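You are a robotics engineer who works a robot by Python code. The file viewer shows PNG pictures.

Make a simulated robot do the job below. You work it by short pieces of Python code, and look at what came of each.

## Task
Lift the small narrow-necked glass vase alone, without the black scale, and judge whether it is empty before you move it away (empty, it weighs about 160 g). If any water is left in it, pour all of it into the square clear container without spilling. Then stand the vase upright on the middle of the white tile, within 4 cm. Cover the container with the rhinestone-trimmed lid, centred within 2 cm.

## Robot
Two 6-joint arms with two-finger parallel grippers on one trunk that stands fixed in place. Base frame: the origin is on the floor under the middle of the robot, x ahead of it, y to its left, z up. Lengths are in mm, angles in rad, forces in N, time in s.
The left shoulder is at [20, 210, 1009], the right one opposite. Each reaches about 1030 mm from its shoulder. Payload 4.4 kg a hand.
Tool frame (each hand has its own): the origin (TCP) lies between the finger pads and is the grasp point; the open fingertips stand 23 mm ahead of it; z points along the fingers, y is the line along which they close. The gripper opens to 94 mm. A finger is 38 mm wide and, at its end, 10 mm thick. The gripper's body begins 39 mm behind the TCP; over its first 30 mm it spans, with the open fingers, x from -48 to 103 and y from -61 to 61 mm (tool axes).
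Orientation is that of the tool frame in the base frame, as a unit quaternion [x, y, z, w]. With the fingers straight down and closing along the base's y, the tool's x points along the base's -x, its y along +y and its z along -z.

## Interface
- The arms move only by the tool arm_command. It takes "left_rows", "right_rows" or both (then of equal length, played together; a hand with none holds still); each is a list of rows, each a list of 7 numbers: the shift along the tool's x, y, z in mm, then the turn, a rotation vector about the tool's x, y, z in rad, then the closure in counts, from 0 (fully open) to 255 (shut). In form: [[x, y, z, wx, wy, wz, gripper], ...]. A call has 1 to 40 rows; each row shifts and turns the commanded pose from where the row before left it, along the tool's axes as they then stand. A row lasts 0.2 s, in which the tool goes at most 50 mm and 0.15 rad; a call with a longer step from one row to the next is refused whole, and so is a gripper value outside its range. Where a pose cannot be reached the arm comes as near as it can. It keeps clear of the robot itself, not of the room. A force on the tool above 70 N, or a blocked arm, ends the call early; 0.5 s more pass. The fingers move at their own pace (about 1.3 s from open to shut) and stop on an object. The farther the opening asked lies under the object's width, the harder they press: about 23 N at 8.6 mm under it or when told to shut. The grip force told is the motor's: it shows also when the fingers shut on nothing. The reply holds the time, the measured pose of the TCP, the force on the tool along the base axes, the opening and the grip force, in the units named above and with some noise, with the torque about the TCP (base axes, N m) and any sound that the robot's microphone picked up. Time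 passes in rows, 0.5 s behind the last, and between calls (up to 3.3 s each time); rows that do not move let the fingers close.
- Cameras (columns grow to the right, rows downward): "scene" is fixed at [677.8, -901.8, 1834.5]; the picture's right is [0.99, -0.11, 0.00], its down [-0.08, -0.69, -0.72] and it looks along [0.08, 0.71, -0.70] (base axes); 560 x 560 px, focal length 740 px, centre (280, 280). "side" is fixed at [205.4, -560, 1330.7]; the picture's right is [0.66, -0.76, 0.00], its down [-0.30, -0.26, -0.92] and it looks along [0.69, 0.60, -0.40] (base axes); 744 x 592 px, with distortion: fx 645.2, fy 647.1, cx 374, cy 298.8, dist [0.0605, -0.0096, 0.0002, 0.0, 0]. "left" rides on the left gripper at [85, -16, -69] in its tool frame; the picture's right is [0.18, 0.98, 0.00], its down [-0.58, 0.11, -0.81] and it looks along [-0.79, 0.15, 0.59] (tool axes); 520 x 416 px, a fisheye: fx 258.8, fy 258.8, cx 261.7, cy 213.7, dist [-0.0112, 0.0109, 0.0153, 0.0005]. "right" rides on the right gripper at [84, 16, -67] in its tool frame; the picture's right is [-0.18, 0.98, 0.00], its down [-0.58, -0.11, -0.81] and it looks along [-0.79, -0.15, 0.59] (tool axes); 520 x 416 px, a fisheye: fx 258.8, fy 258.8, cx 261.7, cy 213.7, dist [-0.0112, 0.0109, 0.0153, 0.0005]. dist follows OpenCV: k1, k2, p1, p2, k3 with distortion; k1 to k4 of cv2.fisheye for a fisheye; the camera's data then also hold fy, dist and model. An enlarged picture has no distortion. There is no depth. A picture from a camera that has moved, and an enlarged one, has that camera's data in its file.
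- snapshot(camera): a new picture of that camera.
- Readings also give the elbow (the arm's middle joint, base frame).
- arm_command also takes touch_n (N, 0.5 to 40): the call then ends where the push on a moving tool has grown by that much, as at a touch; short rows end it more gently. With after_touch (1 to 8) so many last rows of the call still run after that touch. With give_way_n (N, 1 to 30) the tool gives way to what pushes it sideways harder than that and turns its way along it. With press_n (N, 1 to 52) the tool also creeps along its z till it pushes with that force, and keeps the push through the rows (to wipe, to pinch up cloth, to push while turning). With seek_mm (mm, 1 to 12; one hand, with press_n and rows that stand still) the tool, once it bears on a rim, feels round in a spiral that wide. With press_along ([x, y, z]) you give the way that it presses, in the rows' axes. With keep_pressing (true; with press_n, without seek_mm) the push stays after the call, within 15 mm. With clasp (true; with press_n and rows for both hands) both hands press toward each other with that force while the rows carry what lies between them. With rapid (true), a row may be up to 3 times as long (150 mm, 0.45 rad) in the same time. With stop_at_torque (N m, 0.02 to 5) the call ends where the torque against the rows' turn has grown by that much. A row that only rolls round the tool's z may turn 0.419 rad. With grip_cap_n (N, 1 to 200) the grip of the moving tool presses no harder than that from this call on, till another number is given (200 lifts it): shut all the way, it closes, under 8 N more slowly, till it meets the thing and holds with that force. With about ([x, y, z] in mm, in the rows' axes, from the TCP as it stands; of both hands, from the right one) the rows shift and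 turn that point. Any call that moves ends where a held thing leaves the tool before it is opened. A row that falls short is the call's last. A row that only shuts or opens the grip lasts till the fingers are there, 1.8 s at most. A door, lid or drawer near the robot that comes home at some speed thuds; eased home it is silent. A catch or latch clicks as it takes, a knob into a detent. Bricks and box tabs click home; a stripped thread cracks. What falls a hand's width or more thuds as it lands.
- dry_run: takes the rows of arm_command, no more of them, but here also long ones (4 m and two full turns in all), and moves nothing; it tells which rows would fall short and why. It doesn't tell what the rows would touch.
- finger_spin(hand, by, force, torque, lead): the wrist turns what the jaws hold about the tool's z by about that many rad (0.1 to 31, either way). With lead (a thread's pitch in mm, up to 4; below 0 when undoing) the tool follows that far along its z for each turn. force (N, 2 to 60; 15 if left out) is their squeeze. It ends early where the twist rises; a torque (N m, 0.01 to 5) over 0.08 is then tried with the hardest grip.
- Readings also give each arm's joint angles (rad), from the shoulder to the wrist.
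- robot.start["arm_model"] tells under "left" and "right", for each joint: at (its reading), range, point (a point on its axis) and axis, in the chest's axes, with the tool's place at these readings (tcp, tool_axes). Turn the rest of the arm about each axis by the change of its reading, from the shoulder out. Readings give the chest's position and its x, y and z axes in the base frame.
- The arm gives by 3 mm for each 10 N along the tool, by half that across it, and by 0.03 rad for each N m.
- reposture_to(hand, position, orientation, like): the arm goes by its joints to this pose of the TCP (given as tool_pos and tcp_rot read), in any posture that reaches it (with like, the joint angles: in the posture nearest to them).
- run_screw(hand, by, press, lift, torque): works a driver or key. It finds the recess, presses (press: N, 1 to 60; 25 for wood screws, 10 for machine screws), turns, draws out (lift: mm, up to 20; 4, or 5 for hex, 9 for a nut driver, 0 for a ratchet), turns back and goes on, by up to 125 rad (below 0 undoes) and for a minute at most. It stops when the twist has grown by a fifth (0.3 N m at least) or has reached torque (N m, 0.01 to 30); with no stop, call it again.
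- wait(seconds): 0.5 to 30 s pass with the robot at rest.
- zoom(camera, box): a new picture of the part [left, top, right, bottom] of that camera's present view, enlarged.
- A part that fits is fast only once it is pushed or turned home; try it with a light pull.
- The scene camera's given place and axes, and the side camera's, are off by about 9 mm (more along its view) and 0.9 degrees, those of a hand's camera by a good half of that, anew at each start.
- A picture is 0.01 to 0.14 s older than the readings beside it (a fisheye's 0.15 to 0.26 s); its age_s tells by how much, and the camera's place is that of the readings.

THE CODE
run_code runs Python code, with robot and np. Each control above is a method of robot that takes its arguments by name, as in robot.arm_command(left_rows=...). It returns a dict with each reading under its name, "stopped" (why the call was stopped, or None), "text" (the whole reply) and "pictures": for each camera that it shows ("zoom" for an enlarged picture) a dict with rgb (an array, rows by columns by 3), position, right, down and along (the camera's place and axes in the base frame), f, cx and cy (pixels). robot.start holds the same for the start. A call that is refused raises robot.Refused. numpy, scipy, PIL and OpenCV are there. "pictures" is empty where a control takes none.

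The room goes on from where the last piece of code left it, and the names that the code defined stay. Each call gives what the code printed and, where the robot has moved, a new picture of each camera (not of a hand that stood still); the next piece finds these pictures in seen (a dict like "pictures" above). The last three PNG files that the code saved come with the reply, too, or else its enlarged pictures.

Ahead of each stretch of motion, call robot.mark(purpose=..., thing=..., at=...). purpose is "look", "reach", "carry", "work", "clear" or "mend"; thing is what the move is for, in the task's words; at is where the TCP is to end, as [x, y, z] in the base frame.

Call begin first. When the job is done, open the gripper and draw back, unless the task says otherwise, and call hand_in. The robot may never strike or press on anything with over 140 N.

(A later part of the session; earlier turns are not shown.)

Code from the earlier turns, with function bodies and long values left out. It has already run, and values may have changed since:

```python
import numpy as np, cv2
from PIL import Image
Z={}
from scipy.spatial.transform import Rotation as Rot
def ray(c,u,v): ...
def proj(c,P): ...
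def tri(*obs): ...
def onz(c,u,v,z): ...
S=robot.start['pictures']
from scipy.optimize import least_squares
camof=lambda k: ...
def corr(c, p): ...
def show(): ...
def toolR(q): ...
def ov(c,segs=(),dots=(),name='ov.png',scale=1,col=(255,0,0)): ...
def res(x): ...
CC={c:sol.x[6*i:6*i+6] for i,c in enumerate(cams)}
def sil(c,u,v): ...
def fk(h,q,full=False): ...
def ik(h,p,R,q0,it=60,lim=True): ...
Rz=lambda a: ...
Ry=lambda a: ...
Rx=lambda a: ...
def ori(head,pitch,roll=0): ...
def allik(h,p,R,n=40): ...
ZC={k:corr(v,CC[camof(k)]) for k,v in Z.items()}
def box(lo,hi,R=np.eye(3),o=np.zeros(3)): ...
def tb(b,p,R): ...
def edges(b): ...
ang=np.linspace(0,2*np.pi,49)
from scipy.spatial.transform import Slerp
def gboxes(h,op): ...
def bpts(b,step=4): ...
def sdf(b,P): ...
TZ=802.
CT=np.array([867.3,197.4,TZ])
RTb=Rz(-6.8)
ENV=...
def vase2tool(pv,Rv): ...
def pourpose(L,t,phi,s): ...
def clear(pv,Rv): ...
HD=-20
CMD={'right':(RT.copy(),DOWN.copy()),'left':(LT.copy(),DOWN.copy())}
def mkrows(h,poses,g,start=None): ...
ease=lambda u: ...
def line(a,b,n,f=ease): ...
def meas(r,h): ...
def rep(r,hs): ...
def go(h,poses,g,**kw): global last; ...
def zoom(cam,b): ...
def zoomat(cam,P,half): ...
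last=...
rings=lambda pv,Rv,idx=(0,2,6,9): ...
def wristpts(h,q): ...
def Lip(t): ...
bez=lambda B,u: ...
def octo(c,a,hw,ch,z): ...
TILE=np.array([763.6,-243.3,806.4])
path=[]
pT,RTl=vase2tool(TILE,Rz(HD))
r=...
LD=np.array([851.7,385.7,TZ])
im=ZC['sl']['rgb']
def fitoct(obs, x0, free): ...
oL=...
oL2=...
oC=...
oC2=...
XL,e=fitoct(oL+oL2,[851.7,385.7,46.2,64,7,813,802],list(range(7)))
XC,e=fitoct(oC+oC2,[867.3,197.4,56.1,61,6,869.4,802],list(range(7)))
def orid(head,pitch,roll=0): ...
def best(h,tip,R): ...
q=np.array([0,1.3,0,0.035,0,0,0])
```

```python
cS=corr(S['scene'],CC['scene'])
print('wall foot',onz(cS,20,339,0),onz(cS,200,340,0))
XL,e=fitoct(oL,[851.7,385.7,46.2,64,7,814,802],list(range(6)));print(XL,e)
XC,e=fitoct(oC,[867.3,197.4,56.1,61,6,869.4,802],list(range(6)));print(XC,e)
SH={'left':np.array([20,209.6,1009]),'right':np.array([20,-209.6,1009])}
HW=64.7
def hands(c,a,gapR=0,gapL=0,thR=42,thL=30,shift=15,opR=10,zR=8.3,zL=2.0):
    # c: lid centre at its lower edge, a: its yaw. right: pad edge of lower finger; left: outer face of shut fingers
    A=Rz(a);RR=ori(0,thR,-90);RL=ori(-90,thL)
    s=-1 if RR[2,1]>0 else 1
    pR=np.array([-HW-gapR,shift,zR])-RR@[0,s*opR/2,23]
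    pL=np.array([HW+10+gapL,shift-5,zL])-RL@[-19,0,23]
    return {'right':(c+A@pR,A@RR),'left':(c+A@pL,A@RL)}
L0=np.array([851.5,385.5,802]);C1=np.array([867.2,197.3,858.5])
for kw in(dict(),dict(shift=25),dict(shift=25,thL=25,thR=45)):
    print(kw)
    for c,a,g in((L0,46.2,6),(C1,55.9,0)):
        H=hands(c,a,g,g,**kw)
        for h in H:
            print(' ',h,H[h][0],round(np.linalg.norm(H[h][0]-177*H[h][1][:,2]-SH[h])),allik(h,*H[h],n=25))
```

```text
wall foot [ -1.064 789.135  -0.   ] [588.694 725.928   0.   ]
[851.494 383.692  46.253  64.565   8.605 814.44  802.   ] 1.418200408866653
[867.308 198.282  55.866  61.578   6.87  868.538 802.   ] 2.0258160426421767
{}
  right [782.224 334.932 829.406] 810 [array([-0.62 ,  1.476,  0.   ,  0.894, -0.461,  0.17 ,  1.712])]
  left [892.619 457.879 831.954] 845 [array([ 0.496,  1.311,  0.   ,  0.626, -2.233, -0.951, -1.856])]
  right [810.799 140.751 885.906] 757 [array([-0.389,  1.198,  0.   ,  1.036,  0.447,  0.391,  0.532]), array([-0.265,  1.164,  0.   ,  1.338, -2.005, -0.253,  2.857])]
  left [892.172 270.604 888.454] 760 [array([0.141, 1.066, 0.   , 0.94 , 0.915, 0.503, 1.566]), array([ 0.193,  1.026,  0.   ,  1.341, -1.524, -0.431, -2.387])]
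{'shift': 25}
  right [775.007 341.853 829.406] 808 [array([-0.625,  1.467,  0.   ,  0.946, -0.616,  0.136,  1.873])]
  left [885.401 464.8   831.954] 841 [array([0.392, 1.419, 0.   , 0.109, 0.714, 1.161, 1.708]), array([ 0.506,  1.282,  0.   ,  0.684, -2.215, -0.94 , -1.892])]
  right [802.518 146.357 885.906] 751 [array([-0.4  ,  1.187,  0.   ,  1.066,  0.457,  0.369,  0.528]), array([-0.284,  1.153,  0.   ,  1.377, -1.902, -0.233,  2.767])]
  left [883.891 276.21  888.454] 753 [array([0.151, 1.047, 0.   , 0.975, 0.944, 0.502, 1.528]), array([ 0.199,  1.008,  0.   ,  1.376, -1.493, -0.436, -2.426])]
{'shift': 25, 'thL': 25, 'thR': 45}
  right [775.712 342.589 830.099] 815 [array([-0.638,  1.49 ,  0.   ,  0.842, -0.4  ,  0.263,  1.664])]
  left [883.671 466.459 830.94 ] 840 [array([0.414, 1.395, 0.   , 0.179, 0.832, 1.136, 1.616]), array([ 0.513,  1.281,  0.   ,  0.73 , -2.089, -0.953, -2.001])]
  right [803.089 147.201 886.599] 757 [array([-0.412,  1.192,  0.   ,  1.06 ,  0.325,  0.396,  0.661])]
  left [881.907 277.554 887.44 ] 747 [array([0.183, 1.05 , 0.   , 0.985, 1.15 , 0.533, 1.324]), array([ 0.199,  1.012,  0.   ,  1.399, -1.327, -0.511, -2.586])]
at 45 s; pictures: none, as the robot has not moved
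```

```python
ENV['vase']=box([-35,-35,0],[35,35,60],Rz(HD),TILE);ENV['neck']=box([-14,-14,0],[14,14,151],Rz(HD),TILE)
ENV['lid']=box([-64.7,-64.7,0],[64.7,64.7,13],Rz(46.2),L0);ENV['wallL']=box([-1000,-20,0],[1000,200,2000],RTb,[588,726,0])
KW=dict(shift=15,thL=30,thR=47,opR=14)
def armpts(h,q):
    p,R,P,Ax=fk(h,q,True);a=Ax[5];off=(P[4]-P[5])@a
    u=np.cross(a,[0.3,.5,.8]);u/=np.linalg.norm(u);v=np.cross(a,u)
    W=[P[5]+a*s*np.sign(off)+42*(u*np.cos(t)+v*np.sin(t)) for s in(-45,0,35,70,110) for t in ang[::3]]
    f=Ax[4];u=np.cross(f,a);e=P[5]+a*off
    W+=[P[4]+(e-P[4])*s+40*(u*np.cos(t)+a*np.sin(t)) for s in np.linspace(-.3,1,8) for t in ang[::4]]
    return np.array(W)
def allpts(h,q,op):
    p,R=fk(h,q);return np.vstack([np.vstack([bpts(b,7) for b in gboxes(h,op).values()])@R.T+p,armpts(h,q)])
def cl2(h,q,op,skip=()):
    A=allpts(h,q,op);return sorted((round(float(sdf(b,A).min())),k) for k,b in ENV.items() if k not in skip)[:2]
CMD['right']=(np.r_[pT[:2],840.],RTl)
pB=CMD['right'][0]-75*Rz(HD)[:,0]+[0,0,85]
back=[(CMD['right'][0]-75*Rz(HD)[:,0]*u+[0,0,85*(0.3*u+0.7*u*u)],RTl) for u in ease(np.arange(1,7)/6)]
q=np.array(last['right_joint angles'])
for P in back: q,e=ik('right',*P,q);print(q,cl2('right',q,94,('tile','table')))
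qB=q
HP=hands(L0+[0,0,80],46.2,45,12,**KW)
QP={'right':ik('right',*HP['right'],[-0.638,1.49,0,0.842,-0.4,0.263,1.664]),'left':ik('left',*HP['left'],[0.506,1.282,0,0.684,-2.215,-0.94,-1.892])};print(QP)
for h,qa in(('right',qB),('left',np.array(last['left_joint angles']))):
    for u in np.linspace(0,1,13):
        q=qa+(QP[h][0]-qa)*u;print(h,fk(h,q)[0].round(),cl2(h,q,94))
from scipy.spatial import cKDTree
Q={h:QP[h][0] for h in QP}
for c,a,g in[(L0+[0,0,10],46.2,6),(L0,46.2,6),(L0,46.2,0),(L0+[0,0,85],46.2,0),((L0+C1)/2+[0,0,60],51,0),(C1+[0,0,25],55.9,0),(C1,55.9,0),(C1,55.9,10)]:
    H=hands(c,a,g,g,**KW)
    for h in H: Q[h],e=ik(h,*H[h],Q[h]);print(h,c,Q[h],round(e,4),cl2(h,Q[h],14 if h=='right' else 0,('lid',)))
    print('  apart',cKDTree(allpts('left',Q['left'],0)).query(allpts('right',Q['right'],14))[0].min().round())
```

```text
[-0.082  0.974  0.     1.707  0.661 -0.942  2.518] [(11, 'vase'), (19, 'neck')]
[-0.097  0.95   0.     1.752  0.668 -0.962  2.528] [(12, 'vase'), (33, 'neck')]
[-0.119  0.908  0.     1.811  0.687 -0.981  2.531] [(12, 'vase'), (33, 'neck')]
[-0.147  0.853  0.     1.866  0.717 -0.989  2.522] [(19, 'vase'), (40, 'neck')]
[-0.172  0.802  0.     1.906  0.75  -0.987  2.503] [(39, 'vase'), (49, 'neck')]
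[-0.182  0.779  0.     1.92   0.765 -0.985  2.493] [(49, 'vase'), (53, 'neck')]
{'right': (array([-0.65 ,  1.283,  0.   ,  1.07 , -0.435,  0.281,  1.71 ]), np.float64(3.147634247065314e-07)), 'left': (array([ 0.473,  1.232,  0.   ,  0.593, -2.294, -1.006, -1.735]), np.float64(2.6440063073273083e-05))}
right [ 684. -214.  925.] [(49, 'vase'), (53, 'neck')]
right [ 717. -165.  925.] [(18, 'neck'), (37, 'vase')]
right [ 743. -113.  925.] [(50, 'vase'), (52, 'neck')]
right [763. -61. 926.] [(46, 'stamp'), (87, 'table')]
right [777.  -9. 926.] [(40, 'stamp'), (82, 'table')]
right [785.  42. 926.] [(56, 'stamp'), (77, 'table')]
right [789.  90. 925.] [(46, 'cont'), (72, 'table')]
right [788. 135. 923.] [(22, 'cont'), (66, 'table')]
right [785. 177. 921.] [(14, 'cont'), (60, 'table')]
right [780. 215. 918.] [(32, 'cont'), (56, 'table')]
right [773. 250. 915.] [(49, 'cont'), (53, 'table')]
right [765. 281. 913.] [(52, 'table'), (64, 'cont')]
right [757. 309. 912.] [(54, 'table'), (76, 'cont')]
left [ 638.  247. 1220.] [(307, 'cab'), (350, 'cont')]
left [ 707.  287. 1209.] [(245, 'cab'), (322, 'cont')]
left [ 769.  328. 1203.] [(192, 'cab'), (290, 'wallL')]
left [ 824.  365. 1202.] [(146, 'cab'), (248, 'wallL')]
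left [ 871.  396. 1201.] [(108, 'cab'), (218, 'wallL')]
left [ 909.  420. 1197.] [(74, 'cab'), (171, 'wallL')]
left [ 938.  435. 1187.] [(44, 'cab'), (136, 'wallL')]
left [ 958.  444. 1167.] [(18, 'cab'), (114, 'wallL')]
left [ 968.  448. 1136.] [(17, 'cab'), (106, 'wallL')]
left [ 968.  449. 1093.] [(-4, 'cab'), (114, 'wallL')]
left [ 956.  450. 1040.] [(4, 'cab'), (103, 'wallL')]
left [933. 454. 978.] [(35, 'cab'), (81, 'wallL')]
left [897. 462. 912.] [(42, 'cab'), (44, 'wallL')]
right [851.5 385.5 812. ] [-0.636  1.502  0.     0.748 -0.306  0.374  1.564] 0.0 [(12, 'table'), (46, 'cont')]
left [851.5 385.5 812. ] [ 0.493  1.293  0.     0.642 -2.235 -0.95  -1.851] 0.0 [(12, 'table'), (49, 'wallL')]
  apart 89.0
right [851.5 385.5 802. ] [-0.632  1.516  0.     0.744 -0.309  0.364  1.565] 0.0 [(2, 'table'), (44, 'cont')]
left [851.5 385.5 802. ] [ 0.496  1.311  0.     0.626 -2.233 -0.951 -1.856] 0.0 [(2, 'table'), (49, 'wallL')]
  apart 89.0
right [851.5 385.5 802. ] [-0.634  1.545  0.     0.674 -0.281  0.404  1.537] 0.0 [(2, 'table'), (43, 'cont')]
left [851.5 385.5 802. ] [ 0.492  1.274  0.     0.714 -2.203 -0.917 -1.904] 0.0001 [(2, 'table'), (53, 'wallL')]
  apart 78.0
right [851.5 385.5 887. ] [-0.663  1.445  0.     0.673 -0.258  0.507  1.529] 0.0 [(69, 'cont'), (87, 'table')]
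left [851.5 385.5 887. ] [ 0.464  1.154  0.     0.762 -2.247 -0.94  -1.813] 0.0 [(53, 'wallL'), (63, 'cab')]
  apart 78.0
right [859.35 291.4  890.25] [-0.551  1.271  0.     0.931 -0.035  0.422  1.177] 0.0 [(22, 'cont'), (90, 'table')]
left [859.35 291.4  890.25] [ 0.339  1.026  0.     1.145 -1.997 -0.642 -2.018] 0.0 [(50, 'cab'), (81, 'cont')]
  apart 78.0
right [867.2 197.3 883.5] [-0.421  1.179  0.     1.015  0.219  0.472  0.771] 0.0 [(18, 'cont'), (83, 'table')]
left [867.2 197.3 883.5] [ 0.187  0.994  0.     1.345 -1.583 -0.426 -2.318] 0.0 [(16, 'cont'), (37, 'cab')]
  apart 78.0
right [867.2 197.3 858.5] [-0.411  1.209  0.     1.014  0.243  0.447  0.737] 0.0 [(3, 'cont'), (58, 'table')]
left [867.2 197.3 858.5] [ 0.193  1.026  0.     1.341 -1.524 -0.431 -2.387] 0.0 [(0, 'cont'), (37, 'cab')]
  apart 78.0
right [867.2 197.3 858.5] [-0.404  1.187  0.     1.056  0.261  0.429  0.713] 0.0 [(7, 'cont'), (58, 'table')]
left [867.2 197.3 858.5] [ 0.207  1.039  0.     1.305 -1.586 -0.44  -2.33 ] 0.0 [(9, 'cont'), (32, 'cab')]
  apart 97.0
at 45 s; pictures: none, as the robot has not moved
```

```python
KW=dict(shift=15,thL=38,thR=47,opR=14)
H=hands(L0,46.2,7,7,**KW)
for h in H: print(h,H[h][0],ik(h,*H[h],QP[h][0]))
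p0=CMD['right'][0];hx=Rz(HD)[:,0];hy=Rz(HD)[:,1]
Bb=np.array([p0,p0-45*hx+[0,0,15],p0-85*hx+[0,0,55],p0-100*hx+35*hy+[0,0,100]])
back=[(bez(Bb,u),RTl) for u in ease(np.arange(1,8)/7)]
q=np.array(last['right_joint angles'])
for P in back: q,e=ik('right',*P,q);print(P[0],q,cl2('right',q,94,('tile','table')))
qB=q
HP={'right':(H['right'][0]-[65,95,-105],H['right'][1]),'left':(H['left'][0]-[85,15,-125],H['left'][1])}
QP={h:ik(h,*HP[h],QP[h][0]) for h in HP};print(QP)
for h,qa in(('right',qB),('left',np.array(last['left_joint angles']))):
    for u in np.linspace(0,1,13):
        q=qa+(QP[h][0]-qa)*u;print(h,fk(h,q)[0].round(),cl2(h,q,94))
```

```text
right [783.733 336.505 831.895] (array([-0.632,  1.511,  0.   ,  0.755, -0.314,  0.358,  1.57 ]), np.float64(1.682541421037387e-05))
left [896.192 455.837 833.132] (array([ 0.484,  1.381,  0.   ,  0.396, -2.474, -1.032, -1.62 ]), np.float64(3.721303019144392e-05))
[ 747.694 -237.504  842.719] [-0.084  0.972  0.     1.713  0.661 -0.945  2.52 ] [(12, 'vase'), (21, 'neck')]
[ 730.317 -230.896  851.713] [-0.103  0.944  0.     1.772  0.669 -0.975  2.536] [(12, 'vase'), (33, 'neck')]
[ 708.802 -221.084  868.11 ] [-0.133  0.902  0.     1.842  0.691 -1.005  2.546] [(10, 'vase'), (35, 'neck')]
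[ 689.788 -208.129  890.409] [-0.172  0.854  0.     1.899  0.731 -1.021  2.54 ] [(29, 'vase'), (46, 'neck')]
[ 677.88  -192.905  913.982] [-0.215  0.812  0.     1.927  0.783 -1.022  2.514] [(53, 'vase'), (57, 'neck')]
[ 673.349 -179.058  932.571] [-0.249  0.784  0.     1.929  0.832 -1.014  2.481] [(64, 'neck'), (70, 'vase')]
[ 672.674 -172.96   940.   ] [-0.263  0.774  0.     1.925  0.854 -1.01   2.464] [(67, 'neck'), (77, 'vase')]
{'right': (array([-0.52 ,  1.065,  0.   ,  1.541, -1.681,  0.051,  2.86 ]), np.float64(3.7466630908131963e-06)), 'left': (array([ 0.458,  0.857,  0.   ,  1.249, -2.3  , -0.775, -1.884]), np.float64(1.6007003348089202e-05))}
right [ 673. -173.  940.] [(67, 'neck'), (77, 'vase')]
right [ 704. -131.  948.] [(46, 'neck'), (65, 'vase')]
right [727. -85. 955.] [(82, 'neck'), (88, 'vase')]
right [741. -38. 961.] [(79, 'stamp'), (121, 'neck')]
right [748.   8. 964.] [(80, 'stamp'), (127, 'table')]
right [749.  51. 964.] [(97, 'stamp'), (113, 'cont')]
right [745.  90. 962.] [(96, 'cont'), (114, 'table')]
right [739. 124. 957.] [(85, 'cont'), (105, 'table')]
right [733. 154. 952.] [(80, 'cont'), (95, 'table')]
right [727. 179. 946.] [(79, 'cont'), (86, 'table')]
right [722. 202. 941.] [(78, 'cont'), (80, 'table')]
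right [720. 222. 937.] [(75, 'cont'), (77, 'table')]
right [719. 242. 937.] [(73, 'cont'), (79, 'table')]
left [ 638.  247. 1220.] [(307, 'cab'), (350, 'cont')]
left [ 688.  290. 1206.] [(264, 'cab'), (324, 'cont')]
left [ 733.  332. 1198.] [(219, 'cab'), (290, 'wallL')]
left [ 774.  369. 1194.] [(183, 'cab'), (251, 'wallL')]
left [ 809.  399. 1190.] [(157, 'cab'), (224, 'wallL')]
left [ 839.  421. 1183.] [(135, 'cab'), (178, 'wallL')]
left [ 862.  435. 1172.] [(113, 'cab'), (148, 'wallL')]
left [ 878.  442. 1155.] [(89, 'cab'), (131, 'wallL')]
left [ 886.  444. 1129.] [(68, 'cab'), (128, 'wallL')]
left [ 884.  442. 1095.] [(61, 'cab'), (140, 'wallL')]
left [ 871.  440. 1053.] [(80, 'cab'), (139, 'wallL')]
left [ 847.  439. 1007.] [(87, 'cab'), (115, 'wallL')]
left [811. 441. 958.] [(82, 'wallL'), (110, 'cab')]
at 45 s; pictures: none, as the robot has not moved
```

```python
KW=dict(shift=20,thL=38,thR=47,opR=14)
H=hands(L0,46.2,7,6,**KW)
print(ik('left',*H['left'],QP['left'][0]))
HP['right']=(HP['right'][0],ori(46.2,60,-90))
QP['right']=ik('right',*HP['right'],[-0.55,1.1,0,1.3,-0.3,0.35,1.5]);print(QP['right'])
cl=min(cl2('right',qB+(QP['right'][0]-qB)*u,94)[0] for u in np.linspace(0,1,25));print(cl)
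assert cl[0]>35 and QP['right'][1]<1e-3 and QP['right'][0][5]>.2
robot.mark(purpose='clear',thing='small narrow-necked glass vase',at=back[-1][0].tolist())
r=go('right',[CMD['right']]+back,0)
assert not r['stopped']
robot.mark(purpose='reach',thing='rhinestone-trimmed lid',at=H['right'][0].tolist())
for h in('right','left'):
    robot.mark(purpose='reach',thing='rhinestone-trimmed lid',at=H[h][0].tolist())
    last=robot.reposture_to(hand=h,position=HP[h][0].tolist(),orientation=Rot.from_matrix(HP[h][1]).as_quat().tolist(),like=QP[h][0].tolist())
    CMD[h]=HP[h];rep(last,[h]);assert not last['stopped']
```

```text
(array([ 0.488,  1.333,  0.   ,  0.506, -2.449, -0.988, -1.669]), np.float64(8.050079229808177e-06))
(array([-0.639,  1.127,  0.   ,  1.248, -0.38 ,  0.484,  1.652]), np.float64(3.654496715789832e-06))
(53, 'neck')
t 47.8 stopped None ["right joints allow a turn about the tool's z of: [0.524, -5.411]"]
right [ 673.4 -170.6  943. ] err [0.726 2.36  3.   ] [-0.001  0.     0.002] F [-1.0, 0.6, -0.6] T [-0.02, 0.0, -0.05] open 94.4 0.1 q [-0.267, 0.771, 0.0, 1.925, 0.855, -1.007, 2.461]
t 50.8 stopped None []
right [719.5 242.8 935.3] err [ 0.767  1.295 -1.595] [-0.002 -0.003  0.004] F [-0.2, 0.1, 0.3] T [0.0, 0.01, 0.0] open 94.4 0.1 q [-0.639, 1.127, 0.0, 1.248, -0.382, 0.482, 1.651]
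t 55.0 stopped None []
left [810.7 441.1 957.3] err [-0.492  0.263 -0.832] [ 0.001 -0.001 -0.001] F [1.1, 0.0, -0.4] T [0.02, 0.0, 0.01] open 94.1 0.1 q [0.457, 0.857, 0.0, 1.25, -2.297, -0.773, -1.887]
at 55 s; pictures: scene, right, left, side
```

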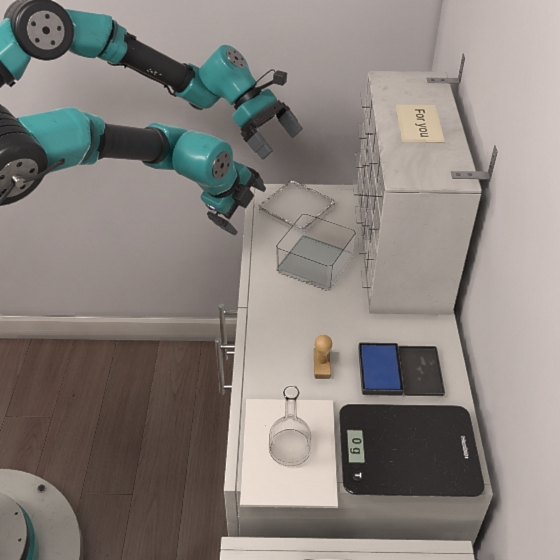

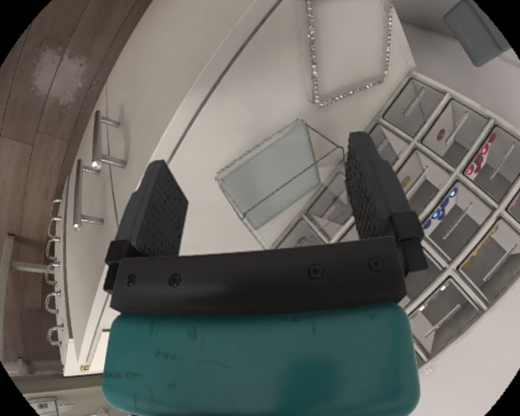

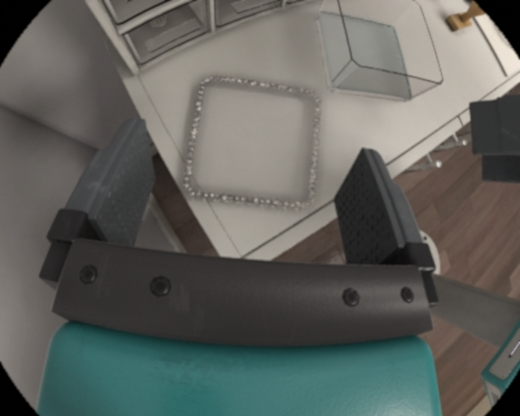

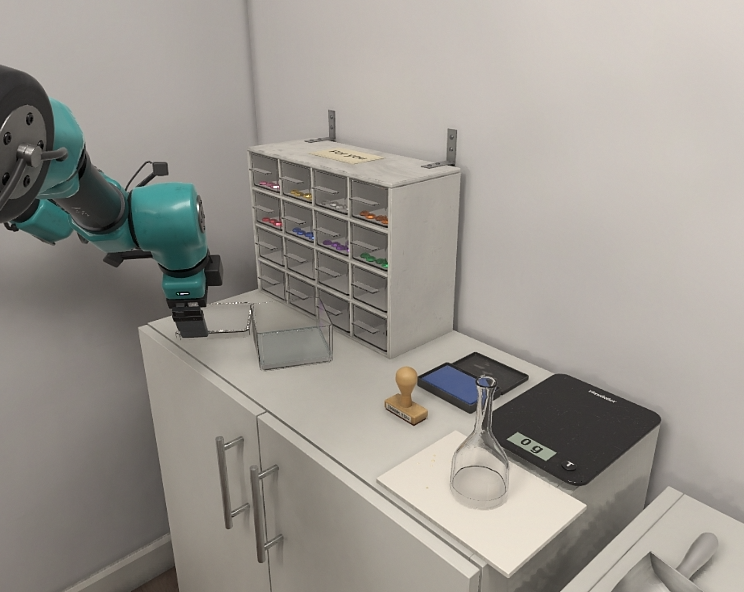

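```python
def rawzoom(cam,b): return robot.zoom(camera=cam,box=b)['pictures']['zoom']
Z['l2a']=rawzoom('left',[165,55,345,235]);Z['l2b']=rawzoom('left',[305,0,455,130]);Z['r2a']=rawzoom('right',[200,0,420,220])
lidE=lambda c,a:[octo(c,a,64.7,8.55,c[2]),octo(c,a,64.7,8.55,c[2]+12.4)]
contE=[octo(C1,55.9,61.5,6.85,869.3)]
for k in('l2a','l2b','r2a'):
    ZC[k]=corr(Z[k],CC[camof(k)]);ov(ZC[k],dots=np.vstack(lidE(L0,46.2)+contE),name=k+'.png',scale=2)
```

```text
at 55 s; pictures: l2a.png, l2b.png, r2a.png
```

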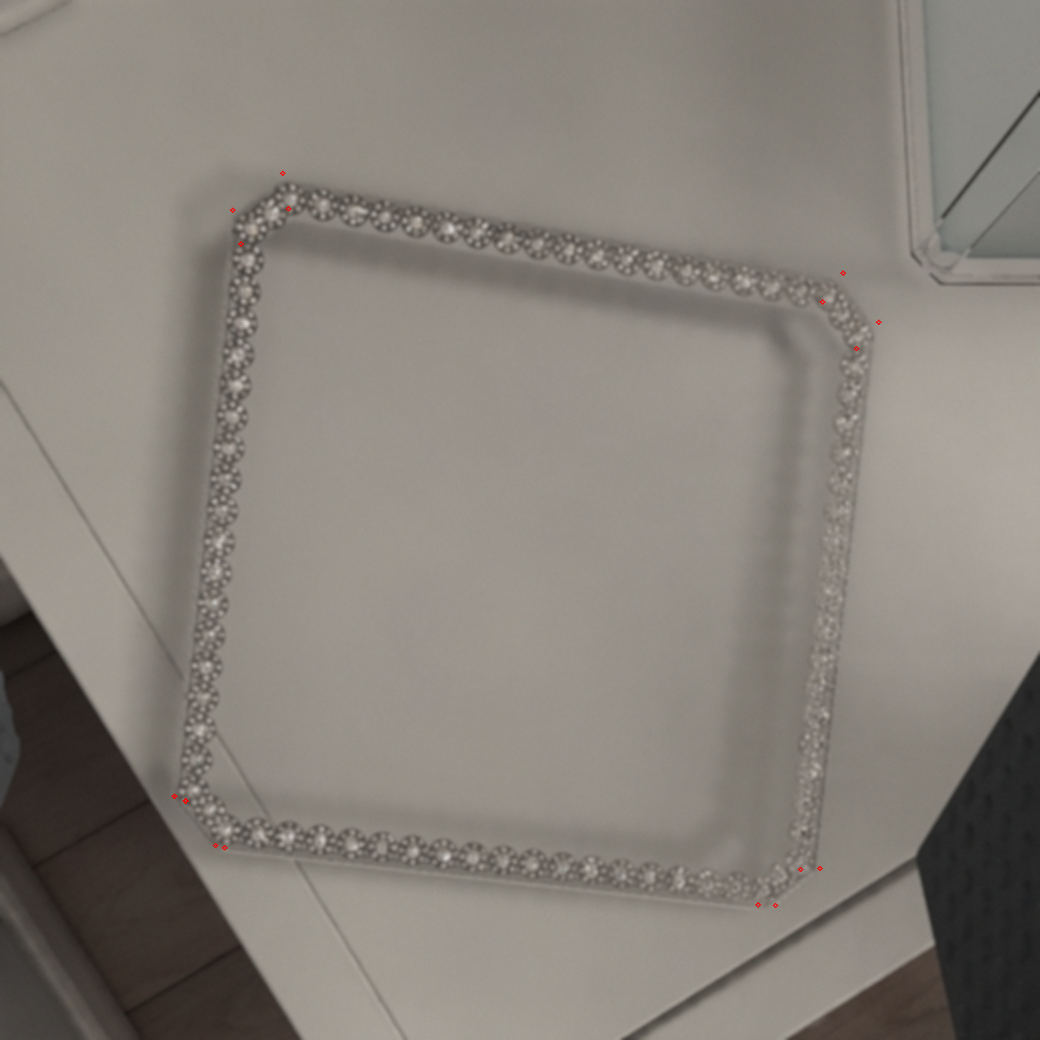

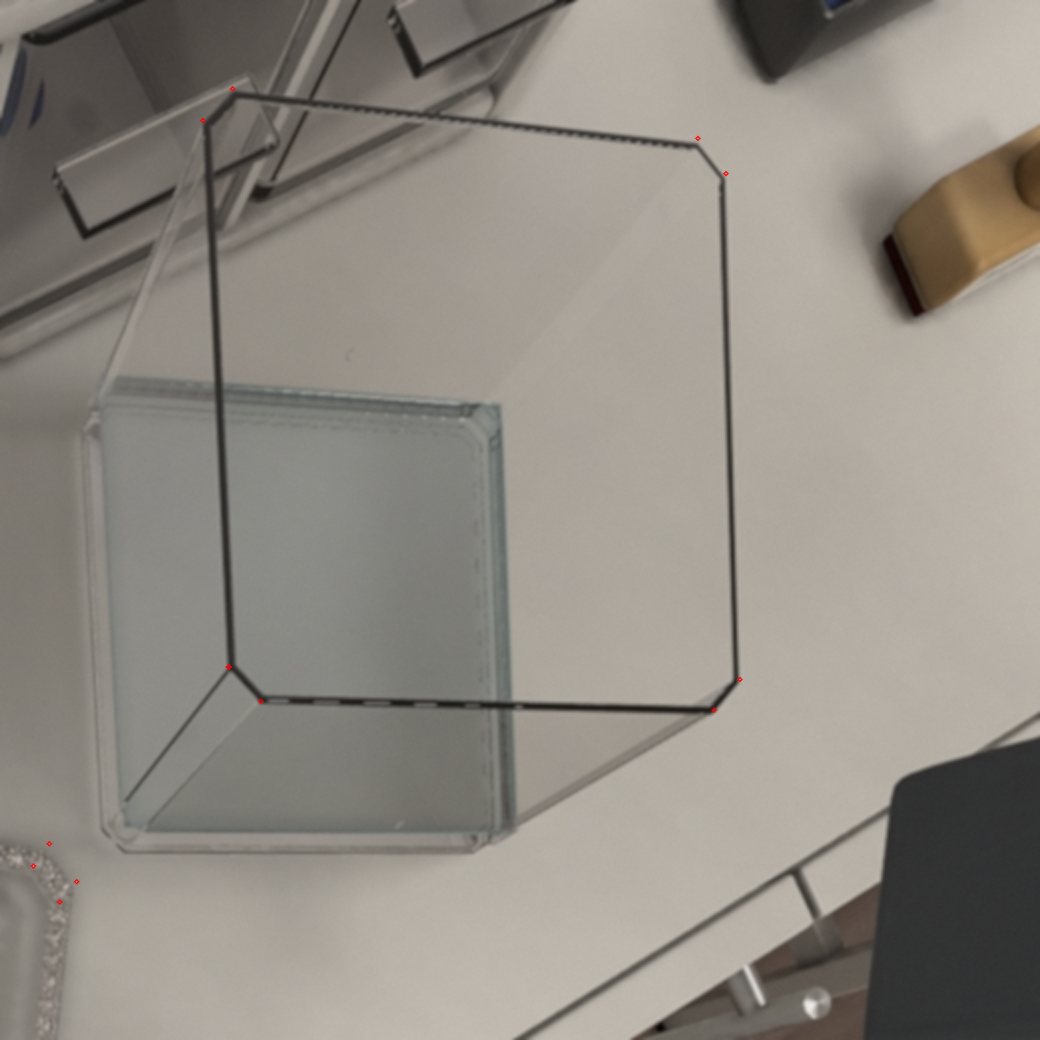

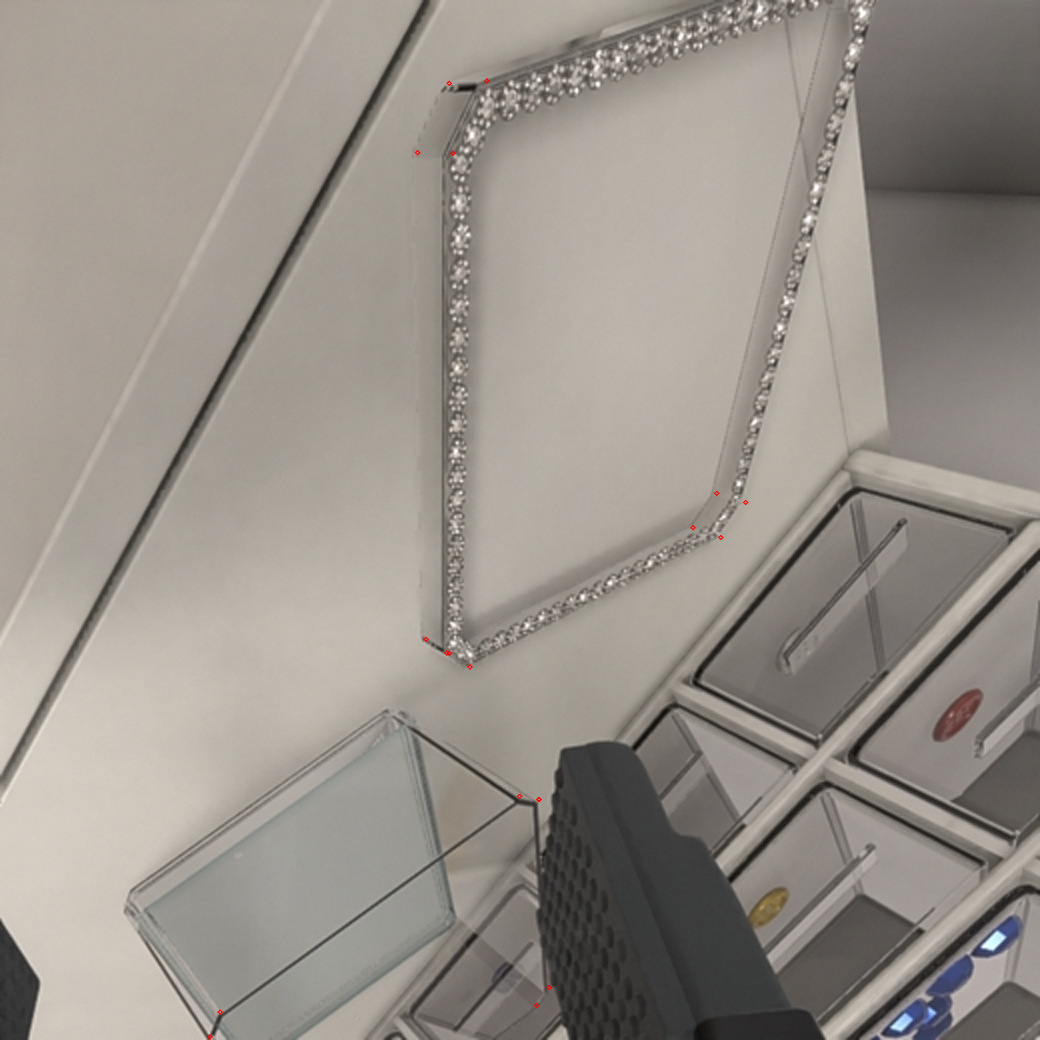

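```python
o1=[(ZC['l2a'],u/2,v/2,1) for u,v in[(235,218),(283,180),(838,283),(873,331),(815,869),(773,907),(217,846),(177,796)]]
o2=[(ZC['r2a'],u/2,v/2,1) for u,v in[(480,84),(445,156),(444,651),(469,665),(718,537),(743,501)]]+[(ZC['r2a'],u/2,v/2,0) for u,v in[(445,87),(413,155),(423,638)]]
X,e=fitoct(o1+o2,[851.5,385.5,46.2,64.7,8.5,814,802],list(range(7)));print(X,e)
print(fitoct(o1+o2+oL+oL2,X,list(range(7))))
L0=np.array([851.0,385.7,801.8])
def go2(PL,PR,gl=255,gr=217,**kw):
    global last
    last=robot.arm_command(left_rows=mkrows('left',PL,gl),right_rows=mkrows('right',PR,gr),**kw)
    for h,P in(('left',PL),('right',PR)): CMD[h]=P[-1] if not last['stopped'] else meas(last,h)
    rep(last,['left','right']);return last
H=hands(L0,46.2,5,5,**KW);N=14;PA={}
for h,d1,d2 in(('left',[45,12,-25],[4,4,45]),('right',[25,40,-25],[-12,-14,35])):
    B=np.array([CMD[h][0],CMD[h][0]+d1,H[h][0]+d2,H[h][0]]);s=Slerp([0,1],Rot.from_matrix([CMD[h][1],H[h][1]]))
    PA[h]=[(bez(B,u),s(u).as_matrix()) for u in ease(np.arange(1,N+1)/N)]
    q=np.array(last[h+'_joint angles'])
    for i,P in enumerate(PA[h]):
        q,e=ik(h,*P,q);print(h,q,cl2(h,q,max(14 if h=='right' else 0,94-14*max(0,i-1))))
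t=robot.dry_run(left_rows=mkrows('left',PA['left'],255),right_rows=mkrows('right',PA['right'],217))['text'];print(t)
if 'every row is in reach' in t:
    go2(PA['left'],PA['right'])
    zoomat('scene',L0+[-10,10,10],50);zoom('right',[170,70,350,250]);zoom('left',[160,70,360,270]);
```

```text
[851.532 385.5    46.254  64.582   8.579 812.095 800.286] 2.1048941816227966
(array([851.563, 385.684,  46.243,  64.623,   8.541, 812.581, 800.196]), np.float64(2.5280844532832702))
left [ 0.458  0.863  0.     1.239 -2.303 -0.778 -1.879] [(81, 'wallL'), (108, 'cab')]
left [ 0.459  0.881  0.     1.208 -2.313 -0.787 -1.866] [(79, 'wallL'), (103, 'cab')]
left [ 0.459  0.91   0.     1.16  -2.327 -0.801 -1.847] [(76, 'wallL'), (99, 'cab')]
left [ 0.461  0.948  0.     1.097 -2.344 -0.819 -1.823] [(72, 'wallL'), (94, 'cab')]
left [ 0.463  0.994  0.     1.021 -2.362 -0.841 -1.797] [(68, 'wallL'), (85, 'lid')]
left [ 0.465  1.046  0.     0.937 -2.381 -0.865 -1.769] [(64, 'wallL'), (73, 'lid')]
left [ 0.469  1.102  0.     0.848 -2.4   -0.892 -1.742] [(59, 'lid'), (61, 'wallL')]
left [ 0.472  1.159  0.     0.758 -2.417 -0.919 -1.717] [(44, 'lid'), (57, 'table')]
left [ 0.476  1.212  0.     0.674 -2.431 -0.944 -1.696] [(30, 'lid'), (43, 'table')]
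left [ 0.48   1.258  0.     0.605 -2.441 -0.964 -1.68 ] [(17, 'lid'), (30, 'table')]
left [ 0.483  1.291  0.     0.559 -2.446 -0.976 -1.673] [(7, 'lid'), (18, 'table')]
left [ 0.485  1.31   0.     0.539 -2.446 -0.978 -1.675] [(5, 'lid'), (9, 'table')]
left [ 0.487  1.317  0.     0.537 -2.443 -0.975 -1.68 ] [(3, 'lid'), (4, 'table')]
left [ 0.487  1.319  0.     0.538 -2.441 -0.973 -1.683] [(1, 'lid'), (2, 'table')]
right [-0.639  1.132  0.     1.242 -0.38   0.482  1.652] [(77, 'cont'), (85, 'table')]
right [-0.64   1.146  0.     1.224 -0.379  0.476  1.652] [(76, 'cont'), (82, 'table')]
right [-0.641  1.169  0.     1.196 -0.378  0.467  1.651] [(74, 'cont'), (80, 'table')]
right [-0.642  1.199  0.     1.158 -0.377  0.457  1.65 ] [(73, 'cont'), (75, 'table')]
right [-0.644  1.235  0.     1.112 -0.374  0.445  1.647] [(70, 'table'), (71, 'cont')]
right [-0.645  1.277  0.     1.059 -0.37   0.433  1.643] [(62, 'table'), (69, 'cont')]
right [-0.645  1.321  0.     1.002 -0.365  0.421  1.636] [(55, 'table'), (67, 'cont')]
right [-0.646  1.366  0.     0.943 -0.357  0.41   1.628] [(45, 'table'), (56, 'lid')]
right [-0.645  1.409  0.     0.887 -0.349  0.399  1.617] [(34, 'table'), (40, 'lid')]
right [-0.644  1.446  0.     0.838 -0.34   0.389  1.607] [(23, 'table'), (26, 'lid')]
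right [-0.642  1.477  0.     0.799 -0.333  0.378  1.597] [(14, 'table'), (16, 'lid')]
right [-0.64   1.498  0.     0.772 -0.327  0.369  1.59 ] [(7, 'table'), (9, 'lid')]
right [-0.639  1.511  0.     0.756 -0.324  0.362  1.586] [(3, 'table'), (6, 'lid')]
right [-0.639  1.516  0.     0.751 -0.323  0.359  1.584] [(1, 'table'), (5, 'lid')]
every row is in reach
t 58.1 stopped None ["left joints allow a turn about the tool's z of: [1.222, -4.712]", "right joints allow a turn about the tool's z of: [1.396, -4.538]"]
left [891.  456.6 833.5] err [ 0.301 -1.455  0.568] [-0.001  0.     0.   ] F [-0.7, 0.1, -0.3] T [0.0, 0.01, 0.0] open 0.1 17.8 q [0.487, 1.319, 0.0, 0.536, -2.442, -0.976, -1.682]
right [781.  342.8 831.9] err [-0.009  1.19   0.205] [-0.002  0.003 -0.001] F [0.6, 0.2, 0.0] T [-0.02, -0.01, 0.03] open 14.5 0.0 q [-0.641, 1.517, 0.0, 0.747, -0.323, 0.365, 1.583]
at 58 s; pictures: scene, right, left, side, 096_zoom.png, 097_zoom.png, 098_zoom.png
```

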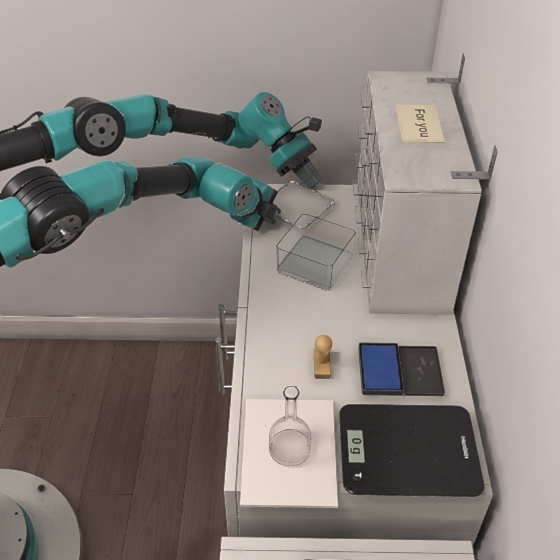

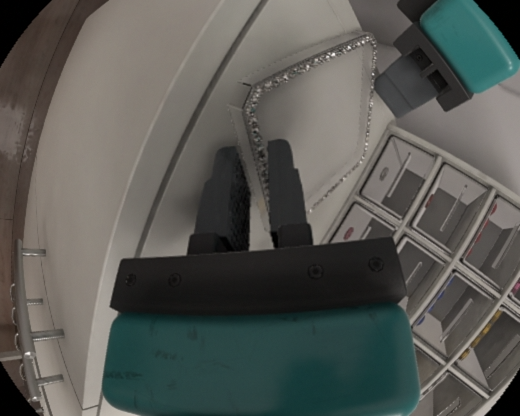

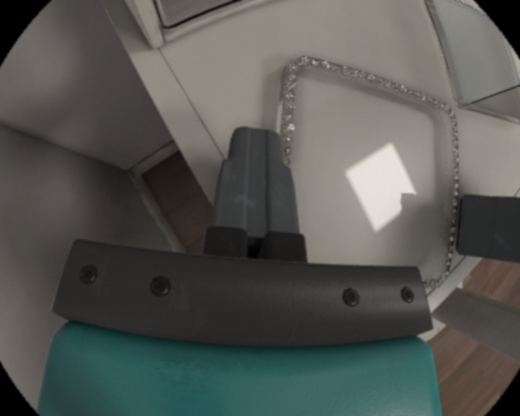

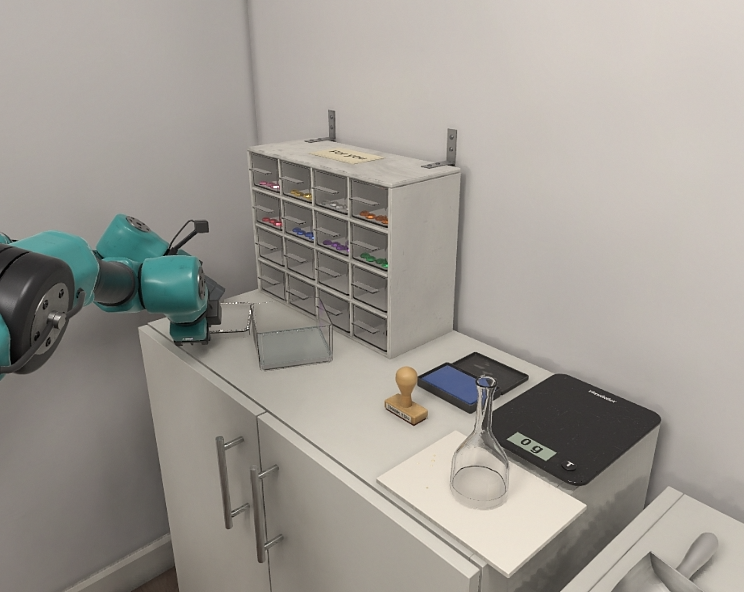

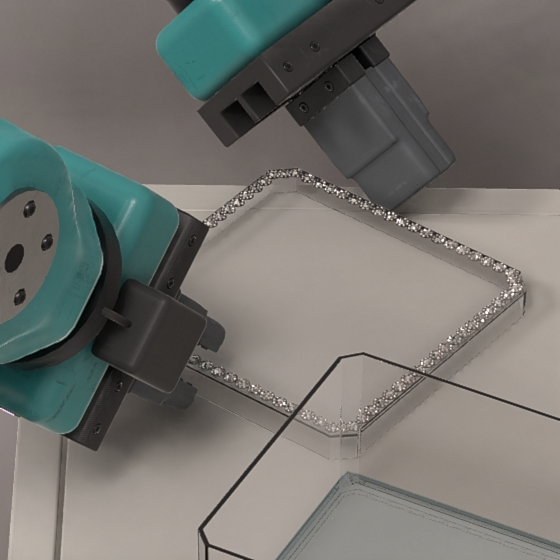

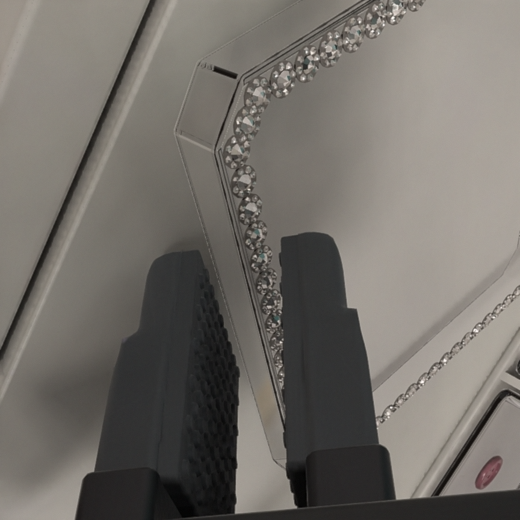

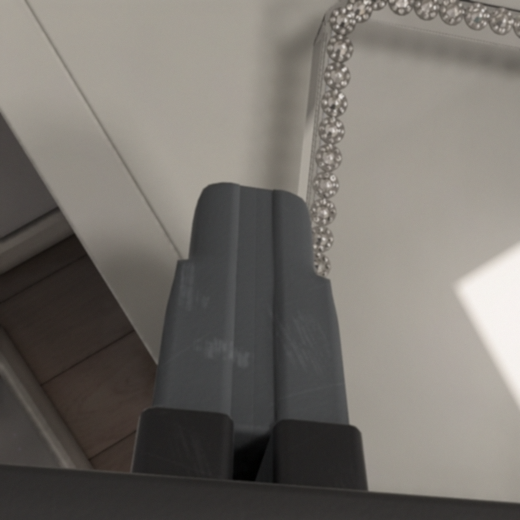

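```python
L0=np.array([851.55,385.6,800.3])
lidE=lambda c,a:[octo(c,a,64.6,8.55,c[2]),octo(c,a,64.6,8.55,c[2]+12.0)]
def tipdots(r):
    out=[]
    for h in('left','right'):
        p,R=meas(r,h);w=r[h+'_opening']/2
        out+=[p+R@[x,y,23] for x in(-19,19) for y in(-w-10,-w,w,w+10)]
    return np.array(out)
ZC['r3a']=zoom('right',[195,20,395,220]);ZC['r3b']=zoom('right',[345,35,445,135]);ZC['l3a']=zoom('left',[215,40,515,320])
for k in('r3a','r3b','l3a'): ov(ZC[k],dots=np.vstack(lidE(L0,46.25)+[tipdots(last)]),name=k+'.png',scale=2)
```

```text
at 58 s; pictures: r3a.png, r3b.png, l3a.png
```

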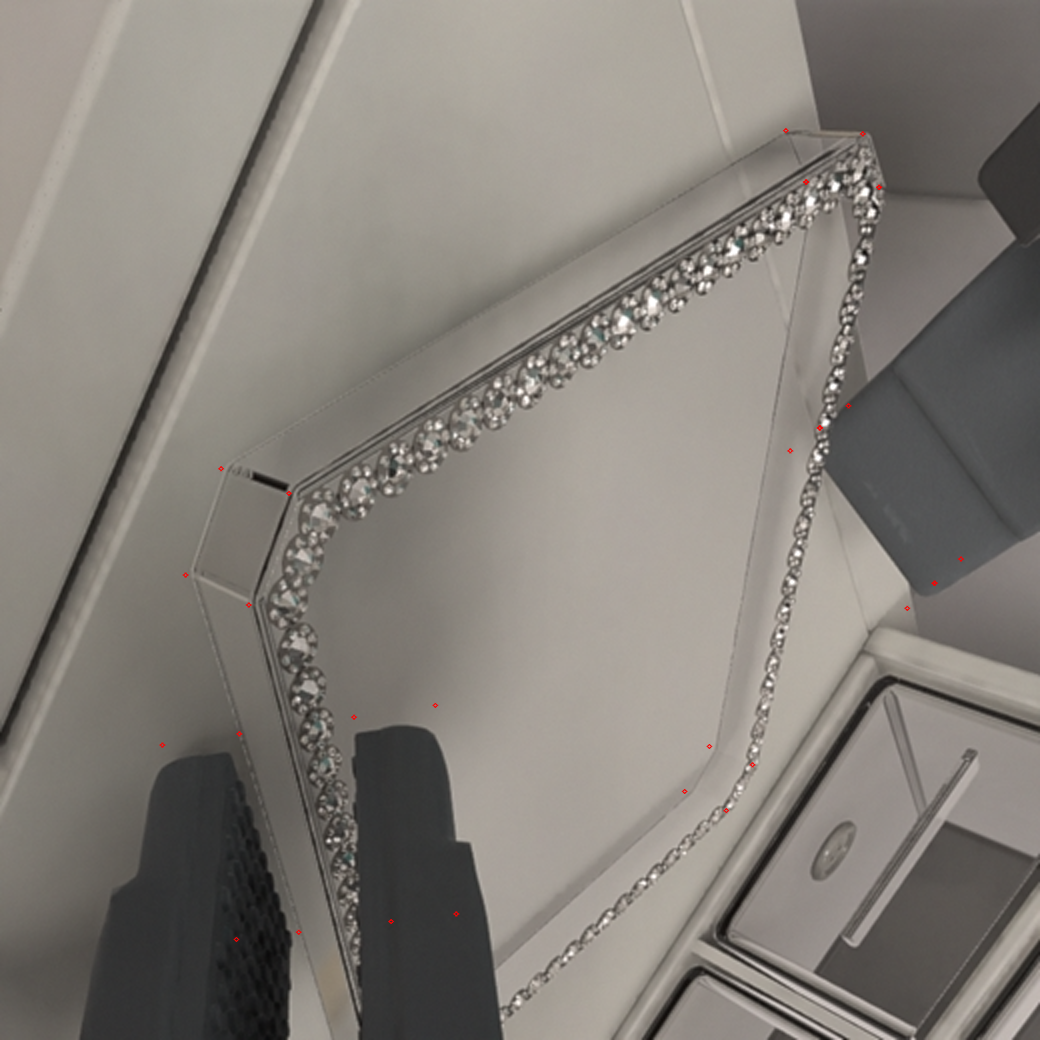

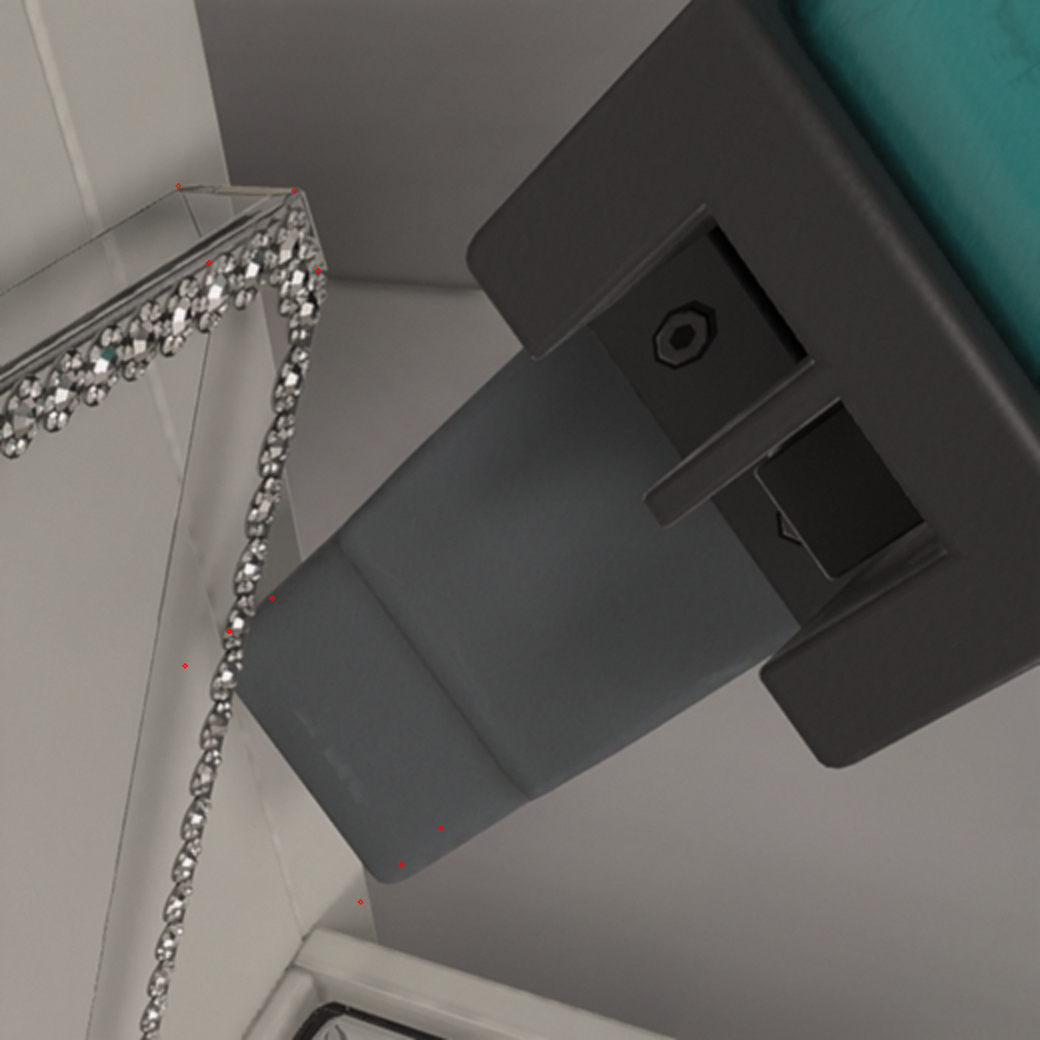

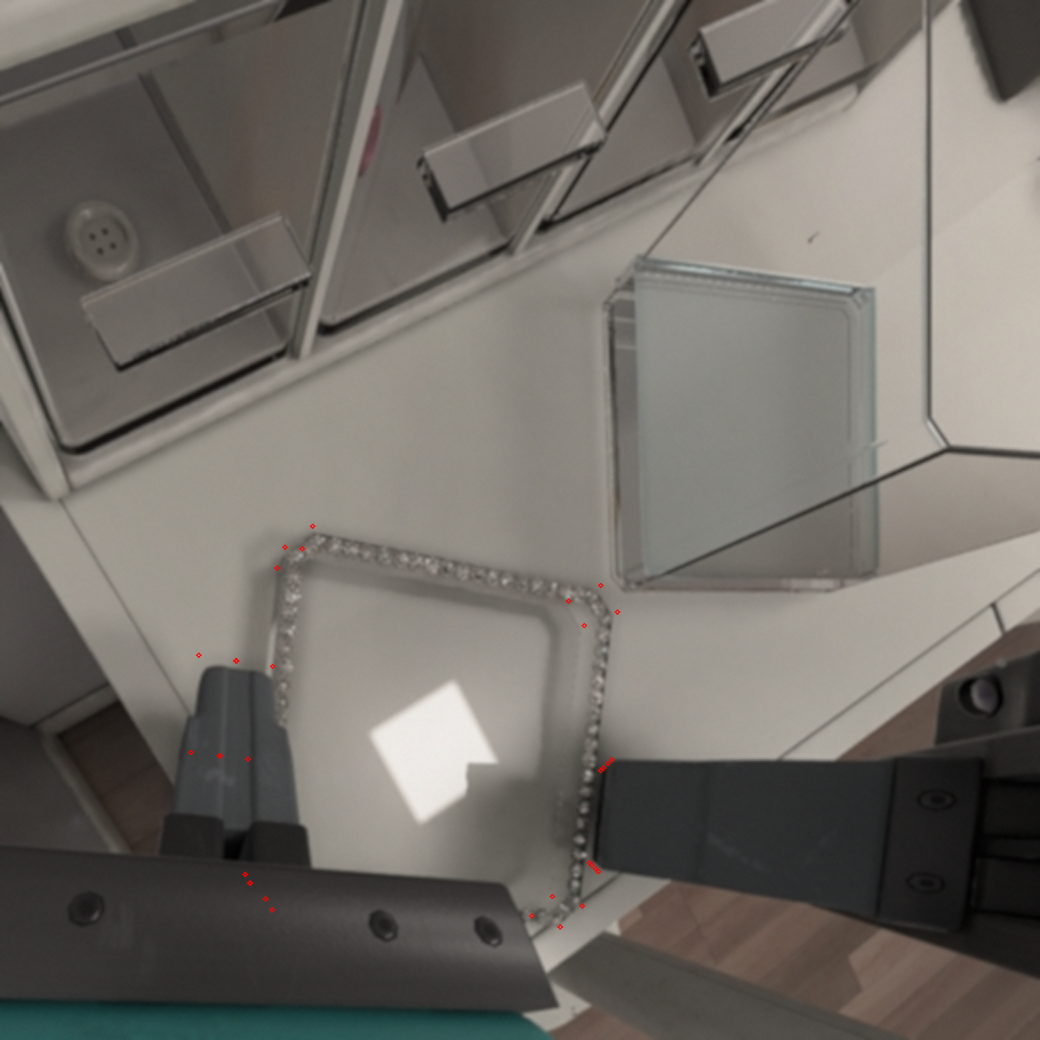

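```python
def onplane(c,u,v,p0,n):
    o,d=ray(c,u,v);return o+d*((p0-o)@n)/(d@n)
p,R=meas(last,'left')
for nm,u,v,y in[('step lo',337,538,12),('step hi',531,800,12),('tip edge',238,690,8),('tip edge',360,866,8),('lower edge',275,597,8),('upper edge',450,853,8)]:
    P=onplane(ZC['r3b'],u/2,v/2,p+y*R[:,1],R[:,1]);print(nm,R.T@(P-p),P)
for nm,u,v in[('tip',236,668),('tip outer',274,700),('step in',277,724),('step out',287,727),('base',295,815),('tip outer',197,695),('step out',188,717)]:
    P=onplane(ZC['l3a'],u/2,v/2,p+18*R[:,0],R[:,0]);print(nm,R.T@(P-p))
p,R=meas(last,'right')
for nm,u,v in[('pad tip',230,754),('outer tip',156,772),('step in',138,877),('step out',111,890),('upper pad',356,733),('upper outer',436,732),('step in',456,842),('step out',471,843)]:
    P=onplane(ZC['r3a'],u/2,v/2,p+18.3*R[:,0],R[:,0]);print(nm,R.T@(P-p),Rz(46.25).T@(P-L0))
o3=[(ZC['r3a'],u/2,v/2,1) for u,v in[(296,490),(257,601),(867,133),(884,186)]]+[(ZC['r3a'],u/2,v/2,0) for u,v in[(227,465),(192,571),(790,129),(714,746)]]
print(fitoct(o3,[851.5,385.6,46.25,64.6,8.55,812.3,800.3],[0,1,2,5,6]))
```

```text
step lo [-17.519  12.     -0.792] [874.459 455.819 820.184]
step hi [19.42  12.    -1.062] [890.722 440.262 849.476]
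tip edge [-12.289   8.     20.909] [891.895 444.632 810.957]
tip edge [15.236  8.    21.764] [904.614 432.463 832.135]
lower edge [-17.716   8.     10.772] [883.717 452.475 812.913]
upper edge [20.107  8.    11.977] [901.213 435.737 841.995]
tip [18.     0.096 21.256]
tip outer [18.    10.007 10.11 ]
step in [18.    10.32   1.322]
step out [18.    12.749  0.722]
base [ 18.     12.62  -24.558]
tip outer [18.    -9.316  7.978]
step out [ 18.    -10.752  -0.2  ]
pad tip [18.3   -8.48  20.259] [-72.118  39.671  10.994]
outer tip [ 18.3   -17.871  18.804] [-79.995  39.691   5.677]
step in [ 18.3   -18.026   0.676] [-92.43   39.701  18.868]
step out [ 18.3   -21.019  -0.856] [-95.667  39.708  17.957]
upper pad [18.3    7.336 20.837] [-60.125  39.639  21.321]
upper outer [18.3   16.981 18.864] [-54.392  39.621  29.324]
step in [18.3   17.866 -0.144] [-66.664  39.63   43.868]
step out [18.3   19.439 -0.583] [-65.809  39.628  45.258]
(array([852.126, 386.181,  46.185,  64.6  ,   8.55 , 812.549, 800.485]), np.float64(1.0674061014507288))
at 58 s; pictures: none, as the robot has not moved
```

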